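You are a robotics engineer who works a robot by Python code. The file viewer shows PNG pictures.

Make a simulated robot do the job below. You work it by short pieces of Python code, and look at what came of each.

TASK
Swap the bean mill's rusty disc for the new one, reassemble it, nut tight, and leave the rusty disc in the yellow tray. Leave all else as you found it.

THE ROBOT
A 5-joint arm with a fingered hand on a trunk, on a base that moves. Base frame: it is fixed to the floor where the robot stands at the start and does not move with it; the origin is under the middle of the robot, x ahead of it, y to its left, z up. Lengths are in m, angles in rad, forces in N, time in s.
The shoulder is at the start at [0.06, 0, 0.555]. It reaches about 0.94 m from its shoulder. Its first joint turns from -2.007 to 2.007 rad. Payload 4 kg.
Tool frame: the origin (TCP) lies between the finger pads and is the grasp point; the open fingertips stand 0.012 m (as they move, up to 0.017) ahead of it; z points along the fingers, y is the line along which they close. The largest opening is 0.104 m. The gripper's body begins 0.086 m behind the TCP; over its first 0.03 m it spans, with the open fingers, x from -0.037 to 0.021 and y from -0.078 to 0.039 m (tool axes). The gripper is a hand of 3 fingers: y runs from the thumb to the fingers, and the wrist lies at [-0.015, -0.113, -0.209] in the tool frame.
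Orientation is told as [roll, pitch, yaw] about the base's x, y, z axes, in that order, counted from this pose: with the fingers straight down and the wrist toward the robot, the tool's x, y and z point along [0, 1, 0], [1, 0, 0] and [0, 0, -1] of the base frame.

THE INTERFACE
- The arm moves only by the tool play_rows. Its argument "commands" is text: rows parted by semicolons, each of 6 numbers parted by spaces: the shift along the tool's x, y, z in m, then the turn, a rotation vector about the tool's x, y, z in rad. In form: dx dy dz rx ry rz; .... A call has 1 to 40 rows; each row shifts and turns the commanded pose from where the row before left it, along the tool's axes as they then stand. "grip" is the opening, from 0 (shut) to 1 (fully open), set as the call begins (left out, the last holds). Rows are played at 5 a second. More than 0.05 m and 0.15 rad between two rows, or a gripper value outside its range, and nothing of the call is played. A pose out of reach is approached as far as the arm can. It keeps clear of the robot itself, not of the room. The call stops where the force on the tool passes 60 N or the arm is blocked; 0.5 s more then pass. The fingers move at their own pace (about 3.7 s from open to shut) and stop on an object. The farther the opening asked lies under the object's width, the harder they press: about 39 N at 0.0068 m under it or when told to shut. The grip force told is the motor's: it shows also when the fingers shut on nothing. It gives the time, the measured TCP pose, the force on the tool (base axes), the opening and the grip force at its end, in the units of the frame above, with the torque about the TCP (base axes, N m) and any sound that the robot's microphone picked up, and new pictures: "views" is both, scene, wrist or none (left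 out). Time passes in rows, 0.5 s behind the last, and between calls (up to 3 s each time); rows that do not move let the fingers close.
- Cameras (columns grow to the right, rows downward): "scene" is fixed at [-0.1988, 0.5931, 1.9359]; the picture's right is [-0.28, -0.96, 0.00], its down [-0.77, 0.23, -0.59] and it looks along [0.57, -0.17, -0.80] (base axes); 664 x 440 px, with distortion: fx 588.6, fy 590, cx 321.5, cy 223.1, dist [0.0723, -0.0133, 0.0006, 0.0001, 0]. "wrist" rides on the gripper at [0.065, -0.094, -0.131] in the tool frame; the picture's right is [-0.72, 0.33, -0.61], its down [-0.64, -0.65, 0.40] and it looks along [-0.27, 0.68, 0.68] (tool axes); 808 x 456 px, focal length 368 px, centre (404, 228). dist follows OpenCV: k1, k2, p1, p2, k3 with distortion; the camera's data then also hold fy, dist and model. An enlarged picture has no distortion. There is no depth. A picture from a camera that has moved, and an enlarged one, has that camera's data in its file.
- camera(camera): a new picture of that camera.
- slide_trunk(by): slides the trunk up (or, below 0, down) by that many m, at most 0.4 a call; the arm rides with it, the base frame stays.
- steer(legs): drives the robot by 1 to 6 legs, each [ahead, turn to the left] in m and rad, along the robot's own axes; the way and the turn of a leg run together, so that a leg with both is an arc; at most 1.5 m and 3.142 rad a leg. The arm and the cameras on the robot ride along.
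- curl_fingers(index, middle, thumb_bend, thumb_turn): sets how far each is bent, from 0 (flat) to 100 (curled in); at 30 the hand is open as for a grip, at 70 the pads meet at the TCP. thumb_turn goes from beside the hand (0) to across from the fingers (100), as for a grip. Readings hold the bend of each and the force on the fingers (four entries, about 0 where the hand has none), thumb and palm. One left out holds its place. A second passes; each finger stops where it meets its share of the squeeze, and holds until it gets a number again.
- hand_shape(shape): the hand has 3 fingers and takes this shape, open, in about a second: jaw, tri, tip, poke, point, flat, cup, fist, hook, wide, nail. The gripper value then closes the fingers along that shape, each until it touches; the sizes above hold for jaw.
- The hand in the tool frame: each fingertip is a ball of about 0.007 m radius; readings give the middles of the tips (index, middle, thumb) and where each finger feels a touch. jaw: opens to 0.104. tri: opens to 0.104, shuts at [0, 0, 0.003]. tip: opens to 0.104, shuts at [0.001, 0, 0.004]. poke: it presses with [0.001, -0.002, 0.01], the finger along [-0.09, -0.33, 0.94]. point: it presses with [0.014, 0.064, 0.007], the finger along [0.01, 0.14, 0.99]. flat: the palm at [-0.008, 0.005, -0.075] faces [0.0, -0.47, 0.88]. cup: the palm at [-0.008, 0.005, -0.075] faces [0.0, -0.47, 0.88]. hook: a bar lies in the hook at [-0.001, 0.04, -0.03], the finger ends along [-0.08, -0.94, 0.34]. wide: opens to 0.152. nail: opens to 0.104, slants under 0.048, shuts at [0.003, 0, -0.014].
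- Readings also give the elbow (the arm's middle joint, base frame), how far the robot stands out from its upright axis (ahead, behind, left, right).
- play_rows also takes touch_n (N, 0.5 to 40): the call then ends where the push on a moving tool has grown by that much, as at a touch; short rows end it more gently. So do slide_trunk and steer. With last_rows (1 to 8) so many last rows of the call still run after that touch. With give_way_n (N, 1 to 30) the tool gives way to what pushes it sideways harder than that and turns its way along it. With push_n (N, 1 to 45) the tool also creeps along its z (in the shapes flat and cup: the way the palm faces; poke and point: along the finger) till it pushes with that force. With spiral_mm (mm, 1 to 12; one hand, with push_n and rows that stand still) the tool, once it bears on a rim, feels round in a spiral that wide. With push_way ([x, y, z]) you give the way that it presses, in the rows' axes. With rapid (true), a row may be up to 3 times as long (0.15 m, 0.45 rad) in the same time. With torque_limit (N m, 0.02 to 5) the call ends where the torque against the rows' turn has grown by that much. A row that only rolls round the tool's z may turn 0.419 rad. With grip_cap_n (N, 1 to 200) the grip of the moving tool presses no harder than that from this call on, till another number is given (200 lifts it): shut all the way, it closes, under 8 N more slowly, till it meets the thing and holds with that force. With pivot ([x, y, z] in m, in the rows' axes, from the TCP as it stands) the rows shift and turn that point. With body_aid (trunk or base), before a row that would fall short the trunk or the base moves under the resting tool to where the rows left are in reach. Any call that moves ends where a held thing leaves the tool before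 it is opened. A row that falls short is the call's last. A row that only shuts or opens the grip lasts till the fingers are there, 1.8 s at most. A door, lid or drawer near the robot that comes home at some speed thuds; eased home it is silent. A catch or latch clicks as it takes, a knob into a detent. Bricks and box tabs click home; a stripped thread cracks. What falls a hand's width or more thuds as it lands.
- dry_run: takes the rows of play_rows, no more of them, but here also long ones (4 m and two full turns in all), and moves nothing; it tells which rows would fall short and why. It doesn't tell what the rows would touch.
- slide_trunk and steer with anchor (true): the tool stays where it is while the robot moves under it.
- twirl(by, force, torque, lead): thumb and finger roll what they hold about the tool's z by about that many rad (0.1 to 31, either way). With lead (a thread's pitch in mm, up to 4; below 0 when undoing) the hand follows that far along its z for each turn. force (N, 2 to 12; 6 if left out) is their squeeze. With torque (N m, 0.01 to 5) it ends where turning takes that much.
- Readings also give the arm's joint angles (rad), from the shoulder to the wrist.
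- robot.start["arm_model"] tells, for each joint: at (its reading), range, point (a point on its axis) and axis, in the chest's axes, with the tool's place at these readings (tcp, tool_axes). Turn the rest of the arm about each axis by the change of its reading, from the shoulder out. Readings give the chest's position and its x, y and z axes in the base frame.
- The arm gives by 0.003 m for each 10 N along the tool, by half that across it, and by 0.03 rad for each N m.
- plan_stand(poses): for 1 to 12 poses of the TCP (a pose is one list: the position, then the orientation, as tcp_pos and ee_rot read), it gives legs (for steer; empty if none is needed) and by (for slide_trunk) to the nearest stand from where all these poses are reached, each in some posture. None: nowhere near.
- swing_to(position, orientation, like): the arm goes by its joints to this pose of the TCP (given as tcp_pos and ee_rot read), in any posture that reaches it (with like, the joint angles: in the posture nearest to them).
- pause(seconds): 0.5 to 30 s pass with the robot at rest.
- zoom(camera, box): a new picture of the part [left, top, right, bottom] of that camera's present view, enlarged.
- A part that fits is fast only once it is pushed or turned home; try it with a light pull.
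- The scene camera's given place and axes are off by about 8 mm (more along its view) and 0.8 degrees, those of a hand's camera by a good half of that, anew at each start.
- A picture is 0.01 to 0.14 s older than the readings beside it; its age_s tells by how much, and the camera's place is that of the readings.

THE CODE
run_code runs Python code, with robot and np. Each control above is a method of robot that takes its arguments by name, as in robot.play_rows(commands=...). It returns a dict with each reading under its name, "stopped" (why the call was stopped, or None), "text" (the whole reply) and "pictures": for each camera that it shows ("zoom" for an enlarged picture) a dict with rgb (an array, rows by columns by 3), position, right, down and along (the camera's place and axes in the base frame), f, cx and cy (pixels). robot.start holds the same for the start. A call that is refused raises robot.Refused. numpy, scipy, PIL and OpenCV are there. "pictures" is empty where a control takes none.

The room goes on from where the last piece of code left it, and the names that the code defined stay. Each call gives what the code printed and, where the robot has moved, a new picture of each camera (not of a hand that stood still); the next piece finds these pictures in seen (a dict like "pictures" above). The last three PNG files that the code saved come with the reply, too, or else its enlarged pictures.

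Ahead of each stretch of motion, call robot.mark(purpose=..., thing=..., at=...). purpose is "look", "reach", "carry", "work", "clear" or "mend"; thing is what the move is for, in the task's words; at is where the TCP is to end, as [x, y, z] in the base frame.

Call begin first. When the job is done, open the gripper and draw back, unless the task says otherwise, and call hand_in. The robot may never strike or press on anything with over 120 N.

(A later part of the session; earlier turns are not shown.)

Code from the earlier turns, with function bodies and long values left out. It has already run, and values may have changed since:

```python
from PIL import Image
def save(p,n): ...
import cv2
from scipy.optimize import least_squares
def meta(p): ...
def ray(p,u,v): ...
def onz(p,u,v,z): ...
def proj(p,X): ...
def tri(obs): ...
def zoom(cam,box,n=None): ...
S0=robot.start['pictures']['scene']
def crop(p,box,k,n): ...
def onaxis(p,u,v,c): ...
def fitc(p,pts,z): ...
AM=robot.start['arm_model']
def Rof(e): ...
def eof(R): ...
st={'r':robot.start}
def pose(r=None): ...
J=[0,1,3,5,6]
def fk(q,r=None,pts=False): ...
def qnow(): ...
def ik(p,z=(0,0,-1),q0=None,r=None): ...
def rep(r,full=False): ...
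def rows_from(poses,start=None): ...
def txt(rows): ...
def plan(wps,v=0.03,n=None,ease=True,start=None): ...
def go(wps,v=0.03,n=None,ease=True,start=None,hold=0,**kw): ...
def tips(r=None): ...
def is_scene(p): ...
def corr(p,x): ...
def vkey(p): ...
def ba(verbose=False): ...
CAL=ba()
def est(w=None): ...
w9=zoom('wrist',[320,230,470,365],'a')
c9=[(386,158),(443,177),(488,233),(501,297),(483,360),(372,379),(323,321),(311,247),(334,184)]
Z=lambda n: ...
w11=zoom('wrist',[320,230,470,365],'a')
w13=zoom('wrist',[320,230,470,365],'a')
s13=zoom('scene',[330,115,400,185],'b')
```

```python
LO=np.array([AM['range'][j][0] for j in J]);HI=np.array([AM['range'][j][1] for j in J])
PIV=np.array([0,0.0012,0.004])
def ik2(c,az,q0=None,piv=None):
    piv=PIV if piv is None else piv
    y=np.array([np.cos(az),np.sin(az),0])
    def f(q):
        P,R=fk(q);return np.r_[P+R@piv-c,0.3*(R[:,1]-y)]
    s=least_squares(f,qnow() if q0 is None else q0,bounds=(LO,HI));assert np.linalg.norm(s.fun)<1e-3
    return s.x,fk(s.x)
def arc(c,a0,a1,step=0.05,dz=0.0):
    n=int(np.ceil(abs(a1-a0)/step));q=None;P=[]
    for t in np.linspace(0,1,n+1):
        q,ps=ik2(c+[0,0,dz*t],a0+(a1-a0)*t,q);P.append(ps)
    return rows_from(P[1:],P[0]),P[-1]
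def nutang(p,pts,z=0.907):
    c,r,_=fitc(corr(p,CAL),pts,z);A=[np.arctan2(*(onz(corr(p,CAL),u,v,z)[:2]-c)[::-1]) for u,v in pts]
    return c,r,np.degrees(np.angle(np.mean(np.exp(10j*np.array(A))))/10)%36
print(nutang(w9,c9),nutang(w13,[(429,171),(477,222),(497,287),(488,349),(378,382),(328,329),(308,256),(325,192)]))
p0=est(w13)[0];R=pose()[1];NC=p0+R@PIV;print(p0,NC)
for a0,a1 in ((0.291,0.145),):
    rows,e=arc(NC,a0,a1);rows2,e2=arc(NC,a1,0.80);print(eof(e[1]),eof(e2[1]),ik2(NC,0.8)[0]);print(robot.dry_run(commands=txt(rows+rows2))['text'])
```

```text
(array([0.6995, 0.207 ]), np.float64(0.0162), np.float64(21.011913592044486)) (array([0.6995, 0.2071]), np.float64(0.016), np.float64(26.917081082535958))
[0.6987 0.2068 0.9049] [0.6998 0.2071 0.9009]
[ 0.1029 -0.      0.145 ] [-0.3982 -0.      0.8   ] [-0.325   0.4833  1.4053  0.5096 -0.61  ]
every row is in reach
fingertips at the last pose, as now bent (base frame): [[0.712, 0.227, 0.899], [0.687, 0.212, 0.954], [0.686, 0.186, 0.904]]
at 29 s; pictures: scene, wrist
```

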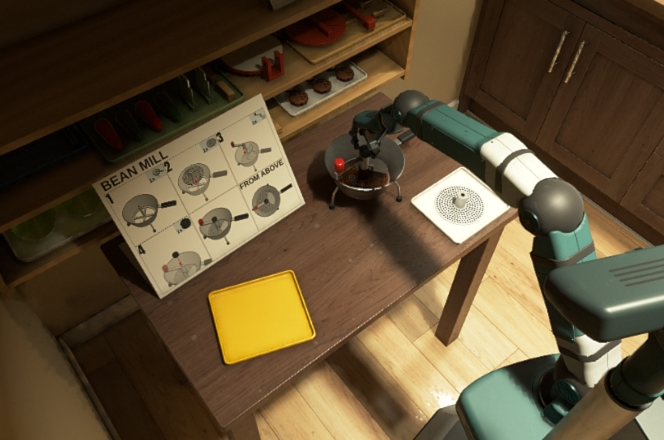

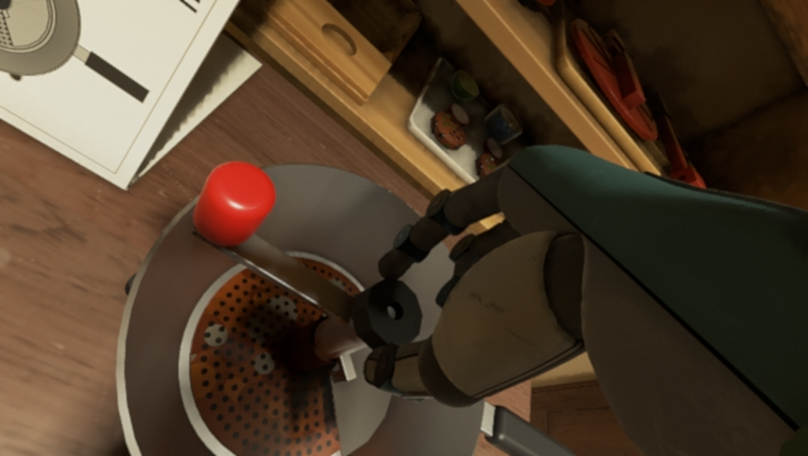

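```python
rows,e=arc(NC,0.291,0.155);rep(robot.play_rows(commands=txt([np.zeros(6)]+rows),grip=0.38))
rep(robot.play_rows(commands=Z(5),grip=0.0,grip_cap_n=22))
rows,e=arc(NC,0.155,0.45,step=0.035);rep(robot.play_rows(commands=txt(rows),torque_limit=0.7))
w14=zoom('wrist',[320,230,470,365],'a'); s14=zoom('scene',[330,115,400,185],'b')
```

```text
clock: 30.1 | tcp_pos: [0.6995, 0.2063, 0.9056] | ee_rot: [0.097, 0.0, 0.155] | wrist_force: [0.0, 1.0, 0.7] | torque: [0.01, 0.0, 0.01] | gripper_width: 0.0405 | grasp_force: 0.0 | bend: [54.0, 93.0, 55.0, 100.0] | finger forces: [0.0, 0.1, 0.0, 0.0, 0.1, 0.0] | fingertips: [[-0.0001, 0.0274, 0.0037], [-0.009, -0.0045, -0.0471], [0.0004, -0.0274, 0.0035]] | joint angles: [-0.283, 0.524, 0.0, 1.312, 0.0, 0.654, 0.159] | joints allow a turn about the tool's z of: [0.0, 0.0] | chest position: [-0.0004, 0.0008, 0.8954] | STOP: None
clock: 32.2 | tcp_pos: [0.6993, 0.2068, 0.9054] | ee_rot: [0.097, 0.0, 0.155] | wrist_force: [1.3, 1.4, -0.1] | mean force: [0.31, 0.46, -0.08] | torque: [0.01, -0.02, -0.03] | gripper_width: 0.0269 | grasp_force: 22.3 | bend: [60.0, 100.0, 61.0, 100.0] | finger forces: [18.4, 0.0, 0.0, 0.0, 18.1, 0.0] | fingertips: [[0.0022, 0.0204, 0.0036], [-0.0095, -0.0023, -0.0577], [0.0007, -0.0191, 0.0037]] | touch: [[0.0, 0.017, 0.0039], -, [0.0, -0.0133, 0.0025]] | joint angles: [-0.283, 0.525, 0.0, 1.312, 0.0, 0.653, 0.159] | joints allow a turn about the tool's z of: [0.0, 0.0] | chest position: [-0.0004, 0.0009, 0.8954] | STOP: None
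clock: 35.0 | tcp_pos: [0.6979, 0.206, 0.9047] | ee_rot: [-0.112, -0.003, 0.445] | wrist_force: [1.1, -1.1, 0.1] | torque: [0.05, 0.01, -0.2] | gripper_width: 0.0257 | grasp_force: 21.7 | bend: [59.0, 100.0, 61.0, 100.0] | finger forces: [19.4, 0.0, 0.0, 0.0, 18.9, 0.1] | fingertips: [[0.0011, 0.0216, 0.0035], [-0.0089, -0.0029, -0.0589], [0.0027, -0.0187, 0.0026]] | touch: [[0.0002, 0.017, 0.0037], -, [0.0031, -0.0132, 0.0031]] | joint angles: [-0.3, 0.531, 0.0, 1.295, 0.0, 0.658, -0.182] | joints allow a turn about the tool's z of: [0.0, 0.0] | chest position: [-0.0003, 0.0007, 0.8954] | STOP: None
at 35 s; pictures: scene, wrist, a.png, b.png
```

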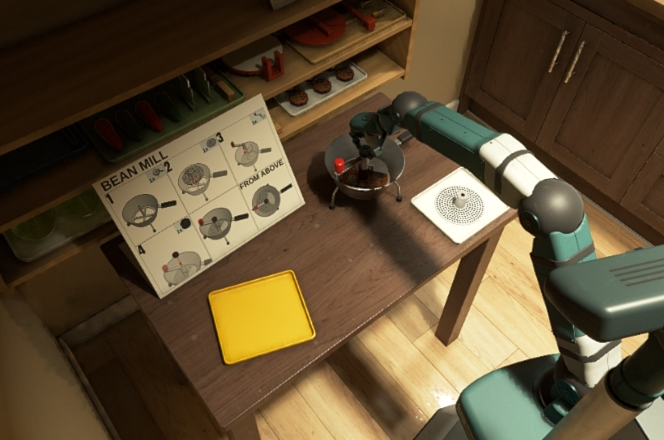

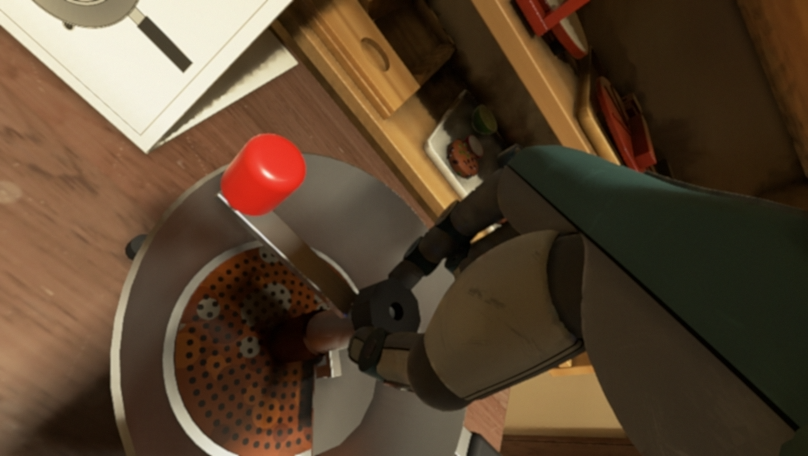

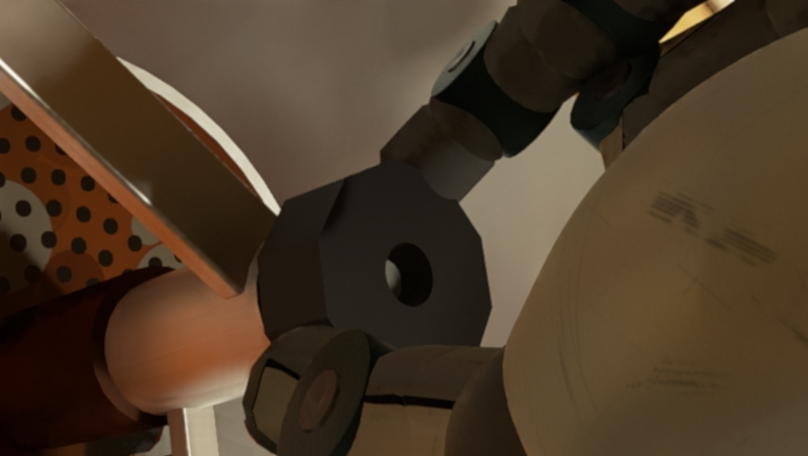

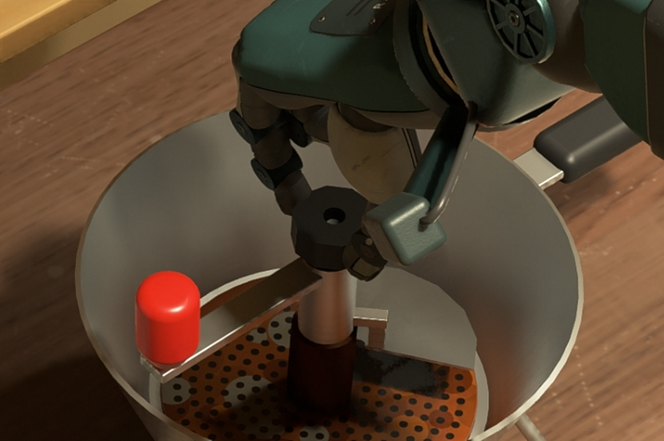

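```python
print(nutang(w14,[(482,238),(492,307),(326,311),(319,237),(345,177)]))
rows,e=arc(NC,0.45,0.80,step=0.035);rep(robot.play_rows(commands=txt(rows),torque_limit=0.5))
w15=zoom('wrist',[320,230,470,365],'a'); s15=zoom('scene',[330,115,400,185],'b')
```

```text
(array([0.7004, 0.2073]), np.float64(0.0163), np.float64(27.00971896890871))
clock: 37.4 | tcp_pos: [0.6964, 0.21, 0.9042] | ee_rot: [-0.397, -0.006, 0.801] | wrist_force: [-1.8, 0.8, -0.3] | torque: [0.16, -0.03, -0.05] | gripper_width: 0.0241 | grasp_force: 22.0 | bend: [61.0, 100.0, 62.0, 100.0] | finger forces: [19.3, 0.0, 0.1, 0.1, 19.9, 0.0] | fingertips: [[0.0005, 0.0191, 0.003], [-0.0089, -0.0029, -0.0589], [-0.0044, -0.0199, 0.0039]] | touch: [[-0.0008, 0.015, 0.0042], -, [-0.0029, -0.0161, 0.0027]] | joint angles: [-0.33, 0.476, 0.0, 1.412, 0.0, 0.503, -0.606] | joints allow a turn about the tool's z of: [0.0, 0.0] | chest position: [-0.0005, 0.0009, 0.8954] | STOP: None
at 37 s; pictures: scene, wrist, a.png, b.png
```

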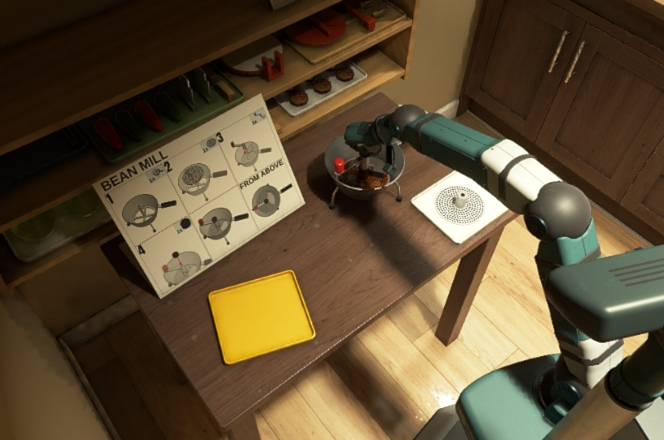

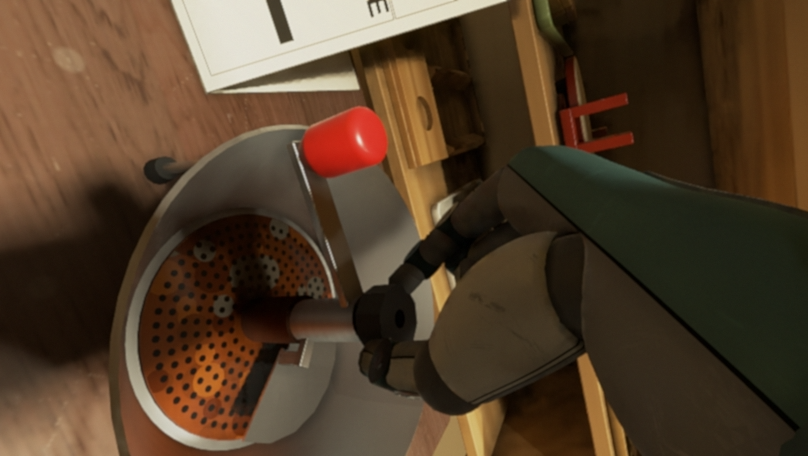

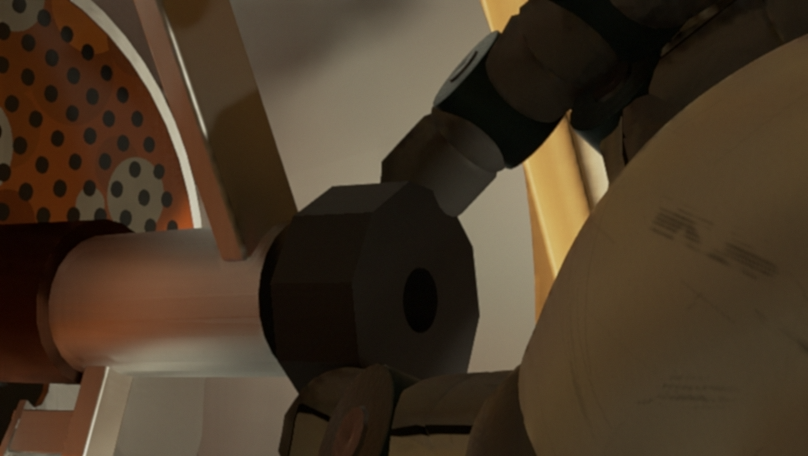

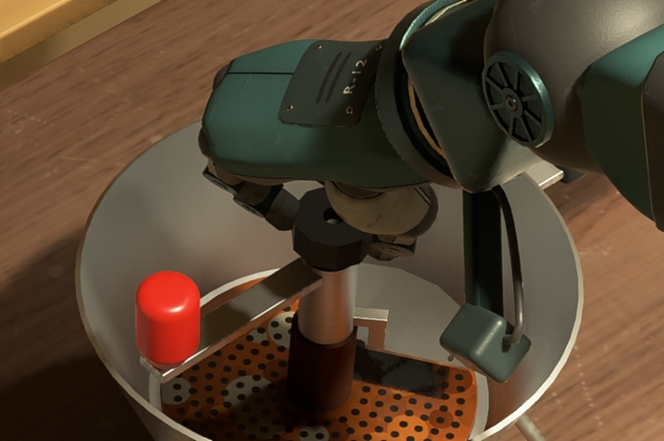

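```python
print(nutang(w15,[(406,181),(370,213),(353,283),(363,361),(480,310),(473,246)]),est(w15))
rep(robot.play_rows(commands=Z(1),grip=0.38))
p0=est(w15)[0];R=pose()[1]
q=None;P=[]
for a in np.linspace(0.80,0.291,6)[1:]:
    q,ps=ik2(NC,a,q);P.append(ps)
rep(robot.play_rows(commands=txt(rows_from(P,(p0,R)))))
r=rep(robot.twirl(by=-3.2,force=8))
w16=zoom('wrist',[320,230,470,365],'a'); s16=zoom('scene',[330,115,400,185],'b');print(est(w16))
```

```text
(array([0.6995, 0.2072]), np.float64(0.016), np.float64(23.204420356322103)) (array([0.6963, 0.21  , 0.9047]), array([[0.6964, 0.21  , 0.9042],
       [0.696 , 0.2102, 0.9058],
       [0.6964, 0.2096, 0.9041]]))
clock: 39.3 | tcp_pos: [0.6965, 0.208, 0.9059] | ee_rot: [-0.399, -0.004, 0.801] | wrist_force: [0.0, 0.8, -0.2] | mean force: [-0.13, 0.05, -0.8] | torque: [0.0, 0.02, 0.03] | gripper_width: 0.0419 | grasp_force: 0.1 | bend: [54.0, 93.0, 54.0, 100.0] | finger forces: [0.0, 0.0, 0.0, 0.0, 0.0, 0.1] | fingertips: [[0.0003, 0.0278, 0.0046], [-0.0088, -0.0039, -0.047], [-0.0003, -0.0282, 0.0026]] | joint angles: [-0.326, 0.476, 0.0, 1.41, 0.0, 0.506, -0.609] | joints allow a turn about the tool's z of: [0.0, 0.0] | chest position: [-0.0005, 0.0008, 0.8954] | STOP: None
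clock: 40.8 | tcp_pos: [0.701, 0.2072, 0.9036] | ee_rot: [-0.002, 0.003, 0.29] | wrist_force: [-0.5, 0.5, -0.6] | torque: [0.0, -0.01, 0.01] | gripper_width: 0.0419 | grasp_force: 0.1 | bend: [54.0, 93.0, 54.0, 100.0] | finger forces: [0.0, 0.0, 0.0, 0.0, 0.0, 0.0] | fingertips: [[0.0003, 0.0278, 0.0046], [-0.0088, -0.0039, -0.047], [-0.0003, -0.0282, 0.0026]] | joint angles: [-0.29, 0.543, 0.0, 1.279, 0.0, 0.679, 0.0] | joints allow a turn about the tool's z of: [0.0, 0.0] | chest position: [-0.0005, 0.0008, 0.8954] | STOP: None
clock: 58.0 | tcp_pos: [0.7022, 0.2072, 0.9048] | ee_rot: [-0.002, 0.004, 0.29] | wrist_force: [-0.9, 0.6, 0.0] | mean force: [-0.29, -0.35, 0.23] | torque: [-0.01, -0.01, 0.01] | gripper_width: 0.0335 | grasp_force: 0.1 | bend: [56.0, 96.0, 59.0, 100.0] | finger forces: [0.0, 0.0, 0.1, 0.0, 0.0, 0.0] | fingertips: [[-0.0006, 0.0254, 0.0043], [-0.0082, -0.0039, -0.0524], [0.0005, -0.0247, 0.0028]] | joint angles: [-0.29, 0.543, 0.0, 1.278, 0.0, 0.681, 0.0] | chest position: [-0.0004, 0.0008, 0.8954] | fingers rolled: -3.194 | strokes: 7 | STOP: None
(array([0.7009, 0.207 , 0.9043]), array([[0.7022, 0.2072, 0.9048],
       [0.6994, 0.207 , 0.904 ],
       [0.701 , 0.2068, 0.9041]]))
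at 58 s; pictures: scene, wrist, a.png, b.png
```

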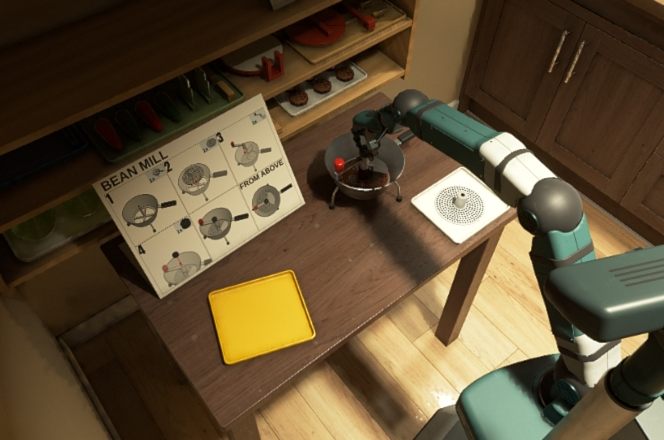

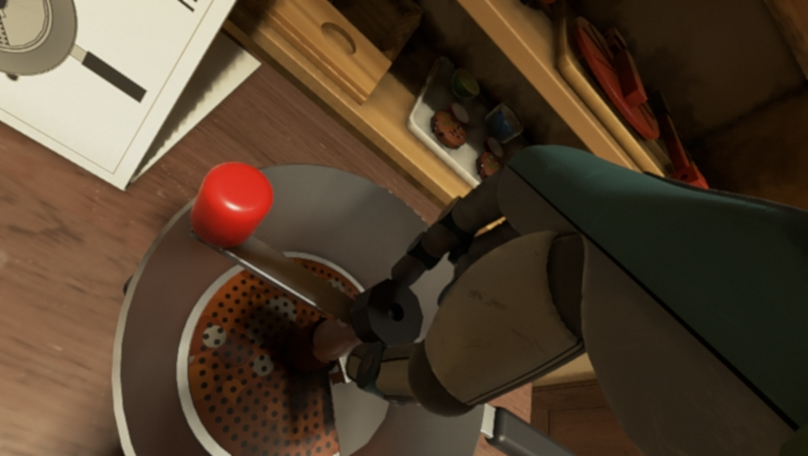

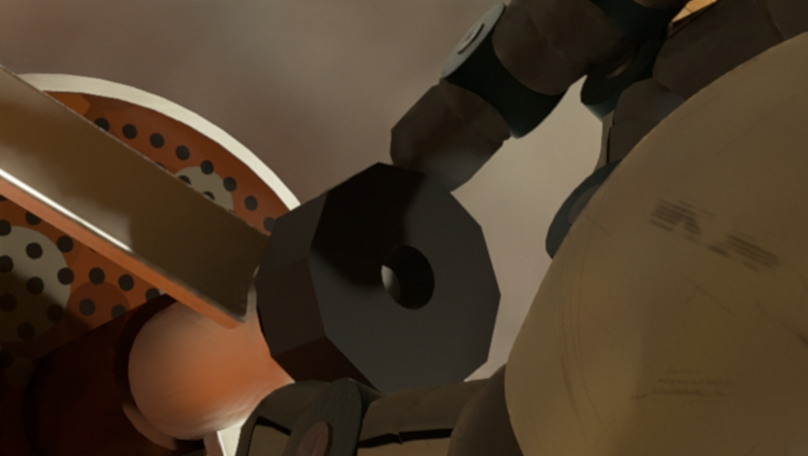

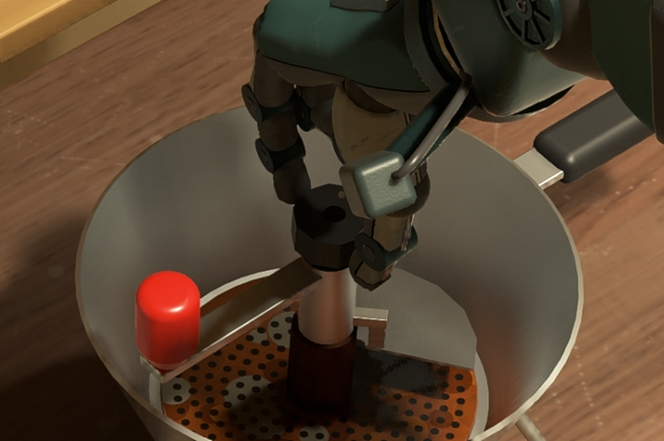

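```python
def gray(p): return cv2.cvtColor(np.asarray(p['rgb']).astype('uint8'),cv2.COLOR_RGB2GRAY).astype(np.float32)
def side(ps,box,k,n,g=1.0):
    ims=[np.asarray(Image.fromarray(np.asarray(p['rgb']).astype('uint8')).crop(box).resize(((box[2]-box[0])*k,(box[3]-box[1])*k),Image.BICUBIC)) for p in ps]
    Image.fromarray((255*(np.hstack(ims)/255.)**g).astype('uint8')).save(n+'.png')
r=rep(robot.twirl(by=-6.3,force=6,lead=-2.0))
if r.get('strokes')==0:
    r=rep(robot.twirl(by=-5.4,force=6))
w17=zoom('wrist',[320,230,470,365],'a'); s17=zoom('scene',[330,115,400,185]);print(est(w17))
side([s13,s16,s17],(280,170,390,300),4,'b',0.6)
```

```text
clock: 59.6 | tcp_pos: [0.7019, 0.2072, 0.9046] | ee_rot: [-0.002, 0.004, 0.29] | wrist_force: [-1.4, -1.2, -0.8] | mean force: [-0.77, -0.8, -0.11] | torque: [0.02, 0.0, -0.01] | gripper_width: 0.029 | grasp_force: 6.2 | bend: [60.0, 98.0, 60.0, 100.0] | finger forces: [4.8, 0.0, 0.0, 0.0, 5.8, 0.0] | fingertips: [[0.0009, 0.0197, 0.0046], [-0.0092, -0.0032, -0.055], [-0.0003, -0.0215, 0.0029]] | touch: [[0.0003, 0.0166, 0.004], -, [0.0005, -0.0144, 0.0027]] | joint angles: [-0.29, 0.543, 0.0, 1.278, 0.0, 0.681, 0.0] | chest position: [-0.0005, 0.0008, 0.8954] | fingers rolled: 0.0 | strokes: 0 | stopped: the wrist has no room to roll | STOP: the wrist has no room to roll
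clock: 80.1 | tcp_pos: [0.7022, 0.2071, 0.9048] | ee_rot: [-0.002, 0.004, 0.29] | wrist_force: [-0.6, 0.2, 0.4] | torque: [0.03, 0.0, -0.01] | gripper_width: 0.0379 | grasp_force: 0.1 | bend: [56.0, 94.0, 55.0, 100.0] | finger forces: [0.1, 0.0, 0.0, 0.1, 0.0, 0.0] | fingertips: [[0.001, 0.0252, 0.0041], [-0.0077, -0.003, -0.0477], [0.0004, -0.0263, 0.0031]] | joint angles: [-0.29, 0.543, 0.0, 1.278, 0.0, 0.681, 0.0] | chest position: [-0.0004, 0.0008, 0.8954] | fingers rolled: -5.376 | strokes: 10 | STOP: None
(array([0.7009, 0.2069, 0.9043]), array([[0.7022, 0.2071, 0.9048],
       [0.6995, 0.2069, 0.9039],
       [0.701 , 0.2067, 0.9041]]))
at 80 s; pictures: scene, wrist, a.png, b.png
```

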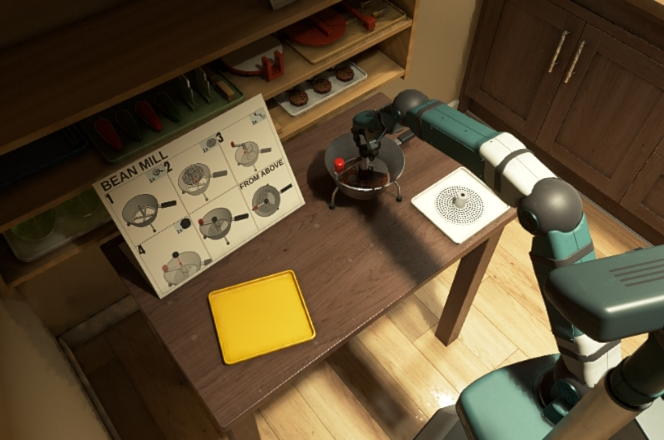

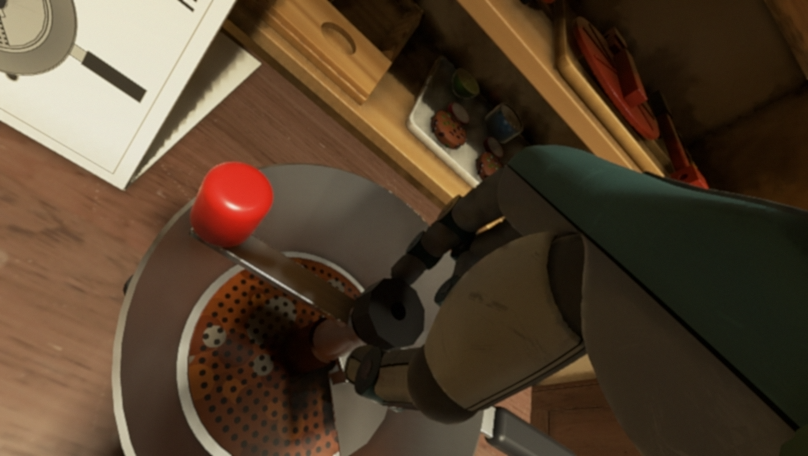

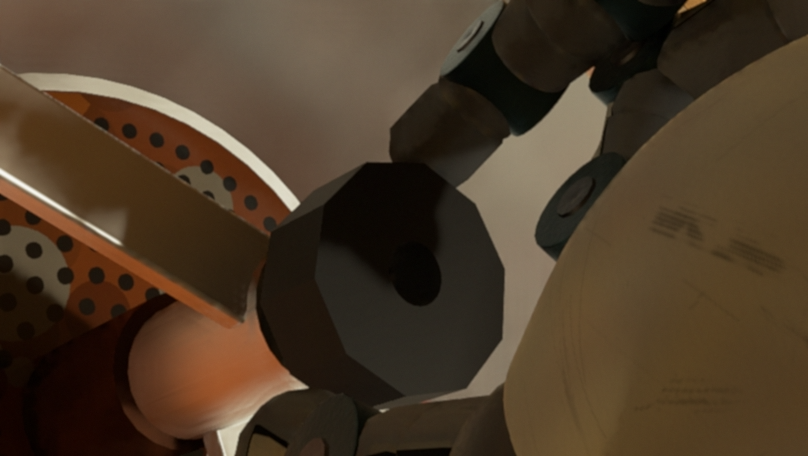

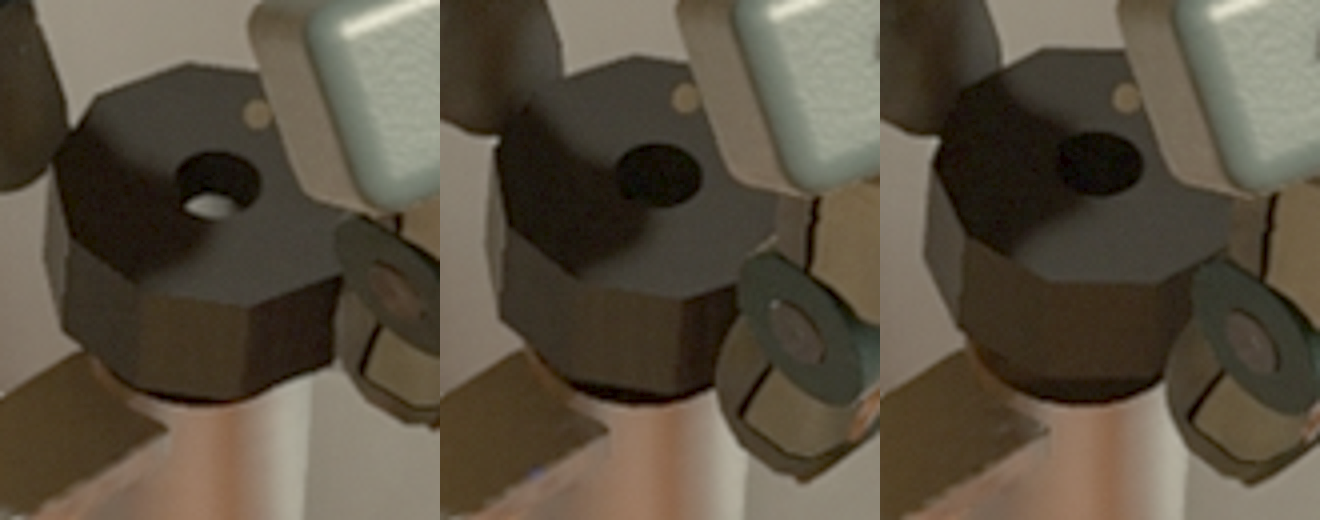

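```python
def step(d,n=1,**kw):
    R=pose()[1];return rep(robot.play_rows(commands=txt([np.r_[R.T@np.array(d,float)/n,0,0,0]]*n),**kw))
step([0,0,0.003])
r=rep(robot.twirl(by=-6.3,force=6))
w18=zoom('wrist',[320,230,470,365],'a'); s18=zoom('scene',[330,115,400,185]);print(est(w18))
side([s13,s17,s18],(280,160,390,290),4,'b',0.6)
```

```text
clock: 80.8 | tcp_pos: [0.6997, 0.2069, 0.9078] | ee_rot: [-0.002, 0.003, 0.29] | wrist_force: [0.6, 0.0, 0.4] | torque: [-0.05, -0.02, 0.01] | gripper_width: 0.0381 | grasp_force: 0.0 | bend: [56.0, 93.0, 55.0, 100.0] | finger forces: [0.0, 0.0, 0.1, 0.0, 0.0, 0.1] | fingertips: [[-0.0004, 0.0244, 0.0044], [-0.009, -0.0041, -0.0466], [0.0004, -0.0263, 0.0031]] | joint angles: [-0.29, 0.541, 0.0, 1.271, 0.0, 0.688, 0.0] | joints allow a turn about the tool's z of: [0.0, 0.0] | chest position: [-0.0004, 0.0008, 0.8954] | STOP: None
clock: 103.9 | tcp_pos: [0.6996, 0.2068, 0.9074] | ee_rot: [-0.002, 0.004, 0.29] | wrist_force: [0.4, -0.1, 0.8] | mean force: [-0.07, 0.45, 0.08] | torque: [0.0, 0.01, -0.02] | gripper_width: 0.0375 | grasp_force: 0.0 | bend: [56.0, 95.0, 55.0, 100.0] | finger forces: [0.0, 0.0, 0.0, 0.0, 0.0, 0.0] | fingertips: [[0.0021, 0.0247, 0.0039], [-0.0093, -0.0034, -0.0505], [-0.0013, -0.0265, 0.0031]] | joint angles: [-0.29, 0.541, 0.0, 1.271, 0.0, 0.688, 0.0] | chest position: [-0.0004, 0.0008, 0.8954] | fingers rolled: -6.266 | strokes: 10 | STOP: None
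(array([0.6998, 0.207 , 0.9078]), array([[0.6996, 0.2068, 0.9074],
       [0.6998, 0.207 , 0.9078],
       [0.7   , 0.2071, 0.9082]]))
at 104 s; pictures: scene, wrist, a.png, b.png
```

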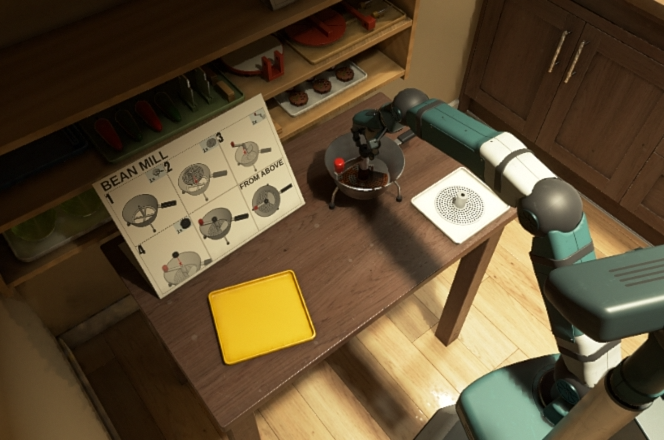

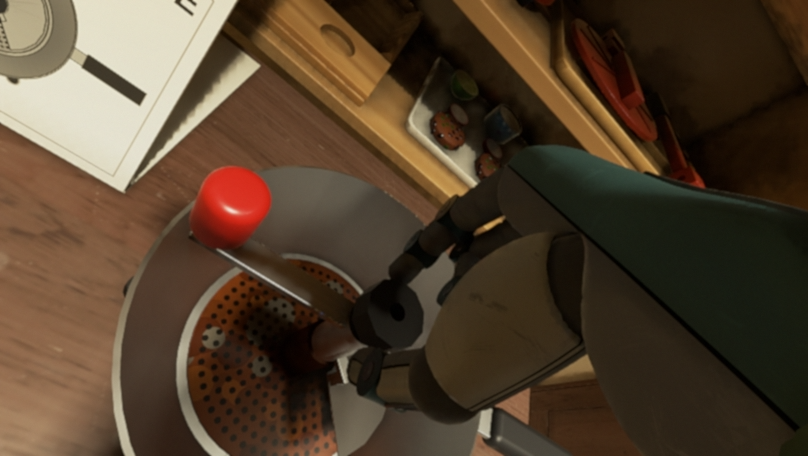

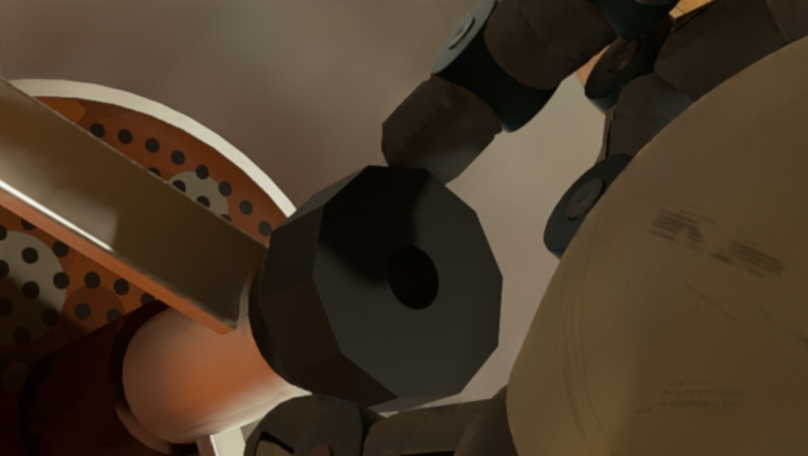

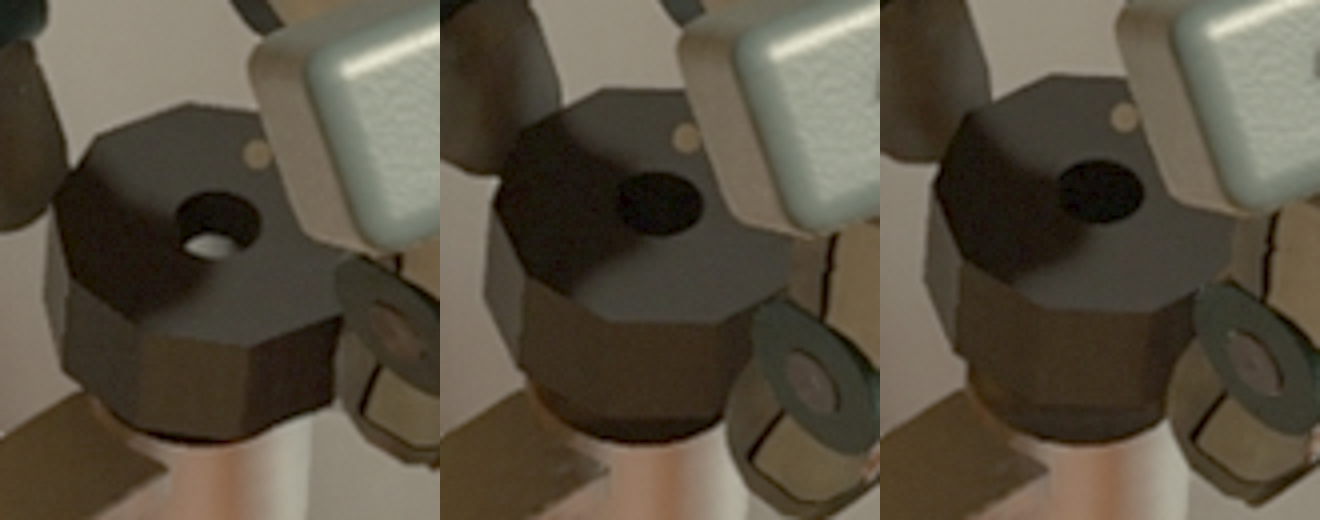

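```python
step([0,0,0.002])
r=rep(robot.twirl(by=-6.3,force=5))
w19=zoom('wrist',[320,230,470,365],'a'); s19=zoom('scene',[330,115,400,185]);print(est(w19))
side([s13,s18,s19],(280,160,390,290),4,'b',0.6)
```

```text
clock: 104.4 | tcp_pos: [0.7011, 0.2077, 0.9091] | ee_rot: [-0.002, 0.004, 0.29] | wrist_force: [-0.4, 0.5, 0.4] | torque: [0.01, -0.05, 0.01] | gripper_width: 0.0372 | grasp_force: 0.0 | bend: [55.0, 93.0, 55.0, 100.0] | finger forces: [0.1, 0.0, 0.0, 0.1, 0.0, 0.0] | fingertips: [[-0.0001, 0.0252, 0.0038], [-0.0088, -0.0039, -0.0468], [-0.0015, -0.0271, 0.003]] | joint angles: [-0.29, 0.541, 0.0, 1.267, 0.0, 0.693, 0.0] | joints allow a turn about the tool's z of: [0.0, 0.0] | chest position: [-0.0005, 0.0008, 0.8954] | STOP: None
clock: 128.9 | tcp_pos: [0.7009, 0.2077, 0.9093] | ee_rot: [-0.002, 0.004, 0.29] | wrist_force: [0.6, 0.5, 0.2] | mean force: [0.42, 0.59, 0.21] | torque: [0.0, 0.03, 0.0] | gripper_width: 0.0344 | grasp_force: 0.1 | bend: [56.0, 94.0, 55.0, 100.0] | finger forces: [0.1, 0.1, 0.0, 0.0, 0.0, 0.1] | fingertips: [[0.0008, 0.0237, 0.0043], [-0.0073, -0.0032, -0.0485], [-0.0015, -0.0271, 0.003]] | joint angles: [-0.29, 0.541, 0.0, 1.267, 0.0, 0.693, 0.0] | chest position: [-0.0005, 0.0008, 0.8954] | fingers rolled: -6.318 | strokes: 11 | STOP: None
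(array([0.7   , 0.2074, 0.9091]), array([[0.7009, 0.2077, 0.9093],
       [0.6996, 0.207 , 0.9091],
       [0.6994, 0.2073, 0.909 ]]))
at 129 s; pictures: scene, wrist, a.png, b.png
```

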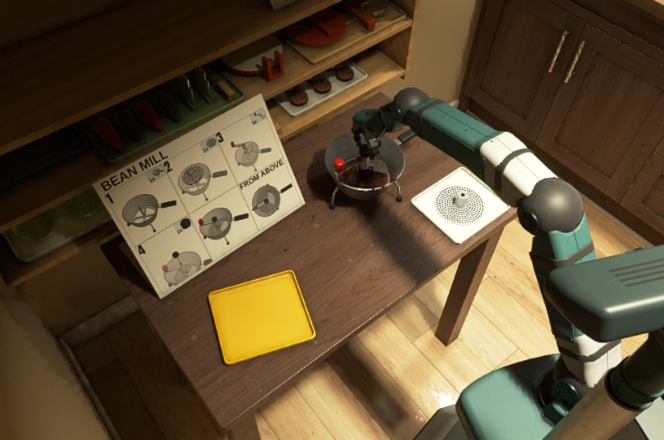

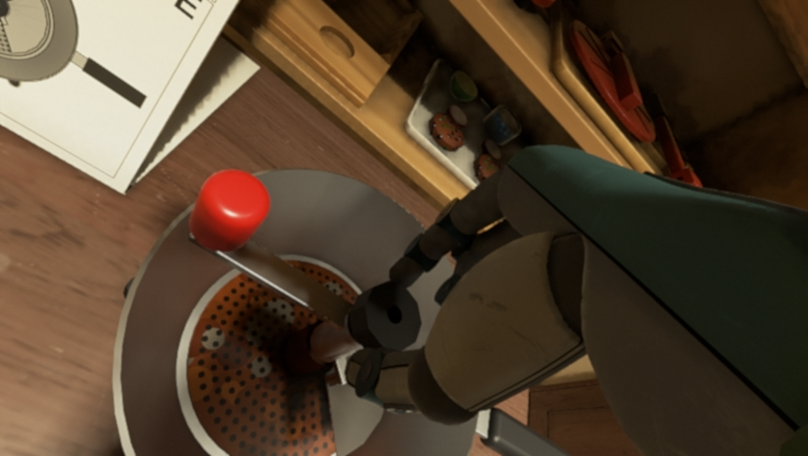

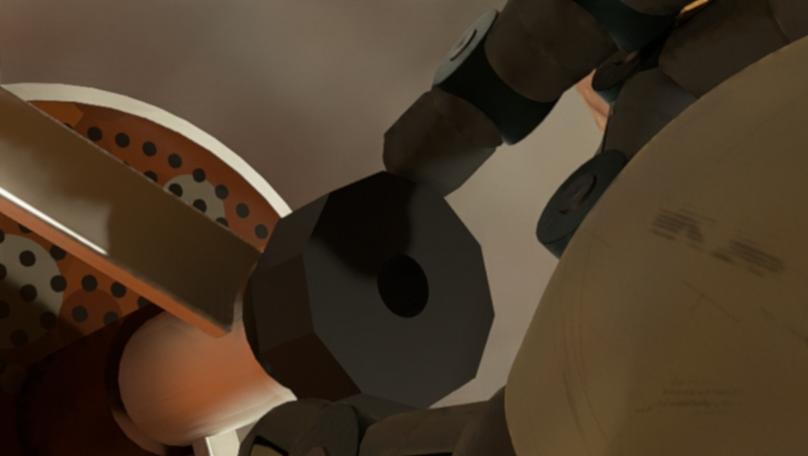

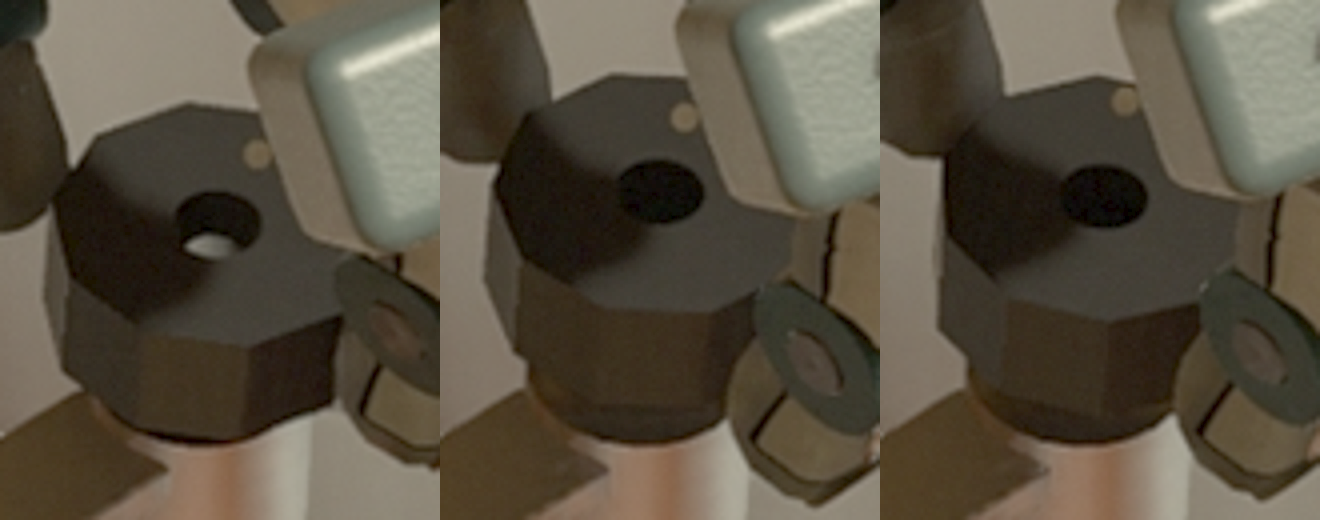

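```python
rep(robot.play_rows(commands=Z(4),grip=0.0,grip_cap_n=8))
w20=zoom('wrist',[320,230,470,365]);NUTFREE=(est(w20)[0],dict(st['r']));print(NUTFREE[0])
robot.mark(purpose='carry',thing='nut',at=[0.70,0.2074,0.934])
step([0,0,0.025],n=6,touch_n=2.5)
w21=zoom('wrist',[320,230,470,365]); s21=zoom('scene',[330,115,400,185],'b');print(est(w21))
side([w20,w21],(200,100,600,456),2,'a',0.7)
```

```text
clock: 130.7 | tcp_pos: [0.7009, 0.2078, 0.9093] | ee_rot: [-0.002, 0.003, 0.29] | wrist_force: [0.2, 0.1, 0.1] | mean force: [0.01, -0.14, 0.08] | torque: [0.0, -0.01, 0.01] | gripper_width: 0.0282 | grasp_force: 8.4 | bend: [60.0, 100.0, 59.0, 100.0] | finger forces: [6.2, 0.1, 0.1, 0.0, 6.2, 0.0] | fingertips: [[0.0002, 0.0195, 0.004], [-0.0096, -0.0037, -0.0567], [0.0005, -0.0213, 0.0022]] | touch: [[-0.0004, 0.0151, 0.0041], -, [0.0002, -0.0151, 0.0029]] | joint angles: [-0.29, 0.541, 0.0, 1.267, 0.0, 0.693, 0.0] | joints allow a turn about the tool's z of: [0.0, 0.0] | chest position: [-0.0004, 0.0008, 0.8954] | STOP: None
[0.7001 0.2074 0.9091]
clock: 132.4 | tcp_pos: [0.7006, 0.2064, 0.9338] | ee_rot: [-0.002, 0.004, 0.29] | wrist_force: [-0.2, -0.1, -0.2] | torque: [0.0, -0.02, 0.02] | gripper_width: 0.0282 | grasp_force: 7.9 | bend: [60.0, 100.0, 59.0, 100.0] | finger forces: [6.3, 0.1, 0.0, 0.0, 6.2, 0.0] | fingertips: [[0.0002, 0.0195, 0.004], [-0.0084, -0.0034, -0.0577], [0.0005, -0.0213, 0.0022]] | touch: [[0.0004, 0.0148, 0.004], -, [-0.0002, -0.0154, 0.0029]] | joint angles: [-0.29, 0.531, 0.0, 1.211, 0.0, 0.759, 0.0] | joints allow a turn about the tool's z of: [0.0, 0.0] | chest position: [-0.0004, 0.0008, 0.8954] | STOP: None
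(array([0.7   , 0.2069, 0.9345]), array([[0.7006, 0.2064, 0.9338],
       [0.6993, 0.207 , 0.9345],
       [0.6999, 0.2074, 0.9352]]))
at 132 s; pictures: scene, wrist, b.png, a.png
```

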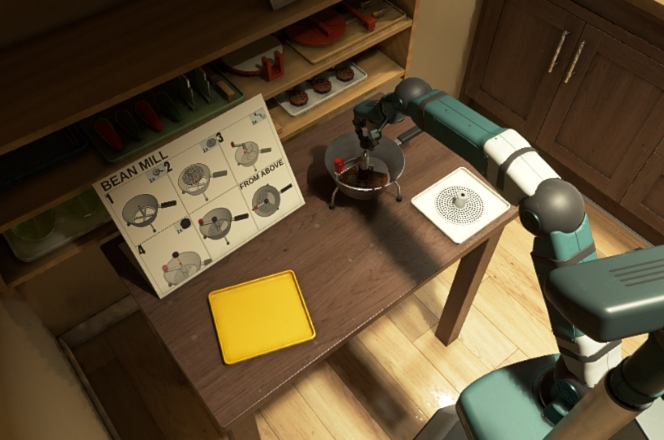

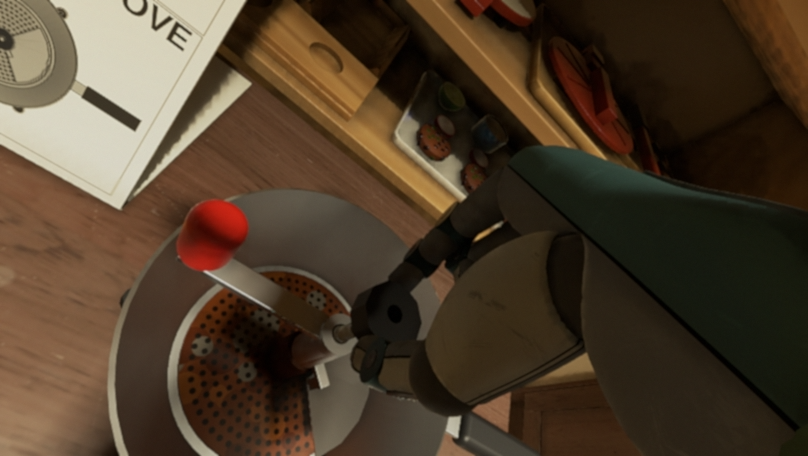

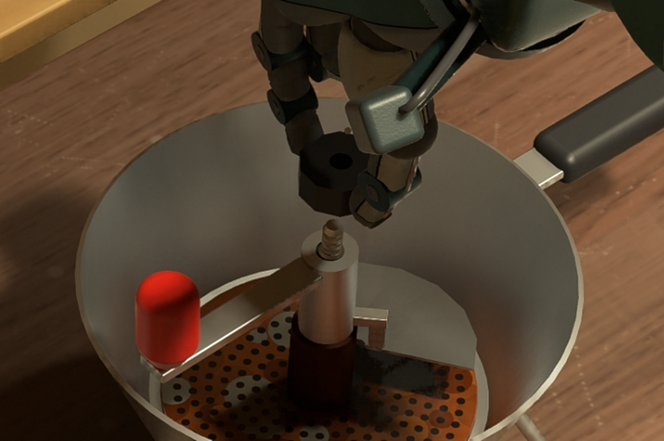

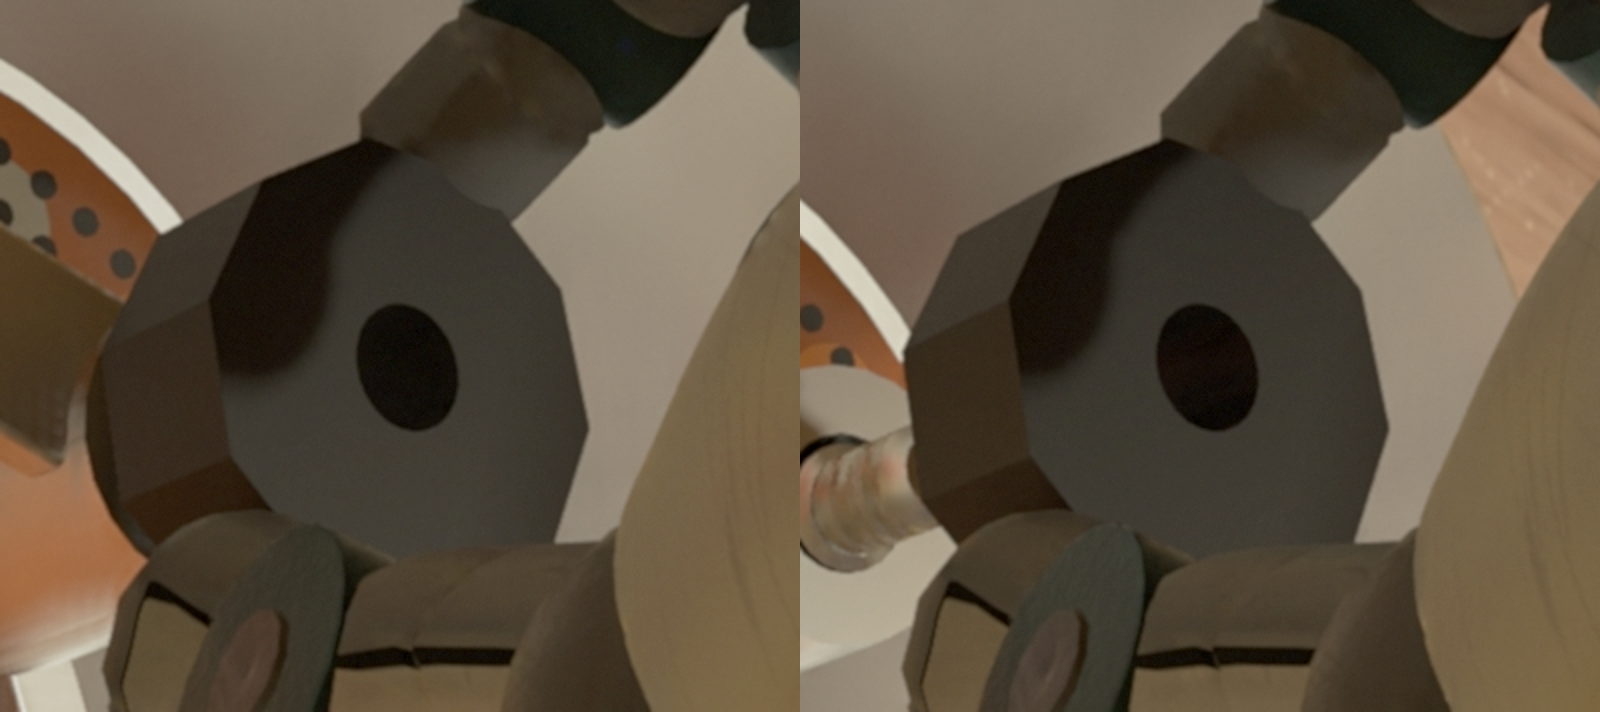

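```python
POST=np.array([0.7000,0.2073])
wpost=zoom('wrist',[290,280,400,380]);spost=s21
SC=corr(S0,CAL)
for n,(u,v) in dict(nl=(218,428),nr=(523,208),y1=(208,293),y2=(294,269),y3=(316,337),y4=(224,364),w1=(411,200),w4=(458,244),disc=(459,205)).items(): print(n,onz(SC,u,v,0.762))
def here(w=None):
    w=w or robot.camera(camera='wrist')['pictures']['wrist']
    p,L=est(w);p=0.2*L[0]+0.35*L[1]+0.45*L[2];R=pose()[1]
    return p,ik(p,R[:,2])[1]
NP=np.array([0.50,0.15])
robot.mark(purpose='carry',thing='nut',at=[0.50,0.15,0.774])
go([[0.62,0.185,0.93],[0.53,0.158,0.88],[*NP,0.79]],v=0.03,start=here())
step([0,0,-0.028],n=14,touch_n=2.0)
w22=zoom('wrist',[320,230,470,365],'a');print(est(w22));uv=proj(SC,[*NP,0.77]);s22=zoom('scene',[uv[0]-35,uv[1]-45,uv[0]+35,uv[1]+25],'b')
```

```text
nl [0.2051 0.6735 0.762 ]
nr [ 0.5245 -0.1597  0.762 ]
y1 [0.508  0.6407 0.762 ]
y2 [0.5138 0.4375 0.762 ]
y3 [0.3338 0.4366 0.762 ]
y4 [0.3307 0.638  0.762 ]
w1 [0.6283 0.0983 0.762 ]
w4 [0.4699 0.0409 0.762 ]
disc [ 0.5787 -0.0114  0.762 ]
clock: 135.5 | tcp_pos: [0.5003, 0.1508, 0.7898] | ee_rot: [0.004, 0.0, 0.292] | wrist_force: [0.0, -0.1, 0.1] | torque: [0.01, -0.04, 0.01] | gripper_width: 0.0282 | grasp_force: 8.3 | bend: [60.0, 100.0, 59.0, 100.0] | finger forces: [6.1, 0.0, 0.0, 0.1, 6.1, 0.0] | fingertips: [[0.0002, 0.0195, 0.004], [-0.0084, -0.0034, -0.0577], [0.0005, -0.0213, 0.0022]] | touch: [[-0.0001, 0.015, 0.0038], -, [-0.0001, -0.0147, 0.0033]] | joint angles: [-0.297, 0.12, 0.0, 2.248, 0.0, 0.129, 0.005] | joints allow a turn about the tool's z of: [0.0, 0.0] | chest position: [-0.0005, 0.0008, 0.8954] | STOP: None
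  err mm [ 0.3  0.8 -0.2] rot [ 0.0038  0.0012 -0.0022]
clock: 137.5 | tcp_pos: [0.4999, 0.1501, 0.7765] | ee_rot: [0.004, 0.0, 0.292] | wrist_force: [-0.3, 0.6, 0.4] | torque: [-0.04, 0.0, 0.0] | gripper_width: 0.0281 | grasp_force: 7.7 | bend: [60.0, 100.0, 59.0, 100.0] | finger forces: [6.4, 0.0, 0.0, 0.1, 6.5, 0.0] | fingertips: [[0.0002, 0.0195, 0.004], [-0.0084, -0.0034, -0.0577], [0.0005, -0.0213, 0.0022]] | touch: [[-0.0005, 0.0152, 0.0045], -, [-0.0004, -0.0156, 0.0029]] | joint angles: [-0.295, 0.147, 0.0, 2.258, 0.0, 0.091, 0.005] | joints allow a turn about the tool's z of: [0.0, 0.0] | chest position: [-0.0005, 0.0008, 0.8954] | stopped in row 8: the force on the tool changed by as much as was asked; the commanded pose now lies on the row's line, as far along as the tool got | STOP: stopped in row 8: the force on the tool changed by as much as was asked; the commanded pose now lies on the row's line, as far along as the tool got
(array([0.5001, 0.1503, 0.7774]), array([[0.4999, 0.1501, 0.7765],
       [0.5009, 0.1504, 0.7778],
       [0.4997, 0.1506, 0.7778]]))
at 138 s; pictures: scene, wrist, a.png, b.png
```

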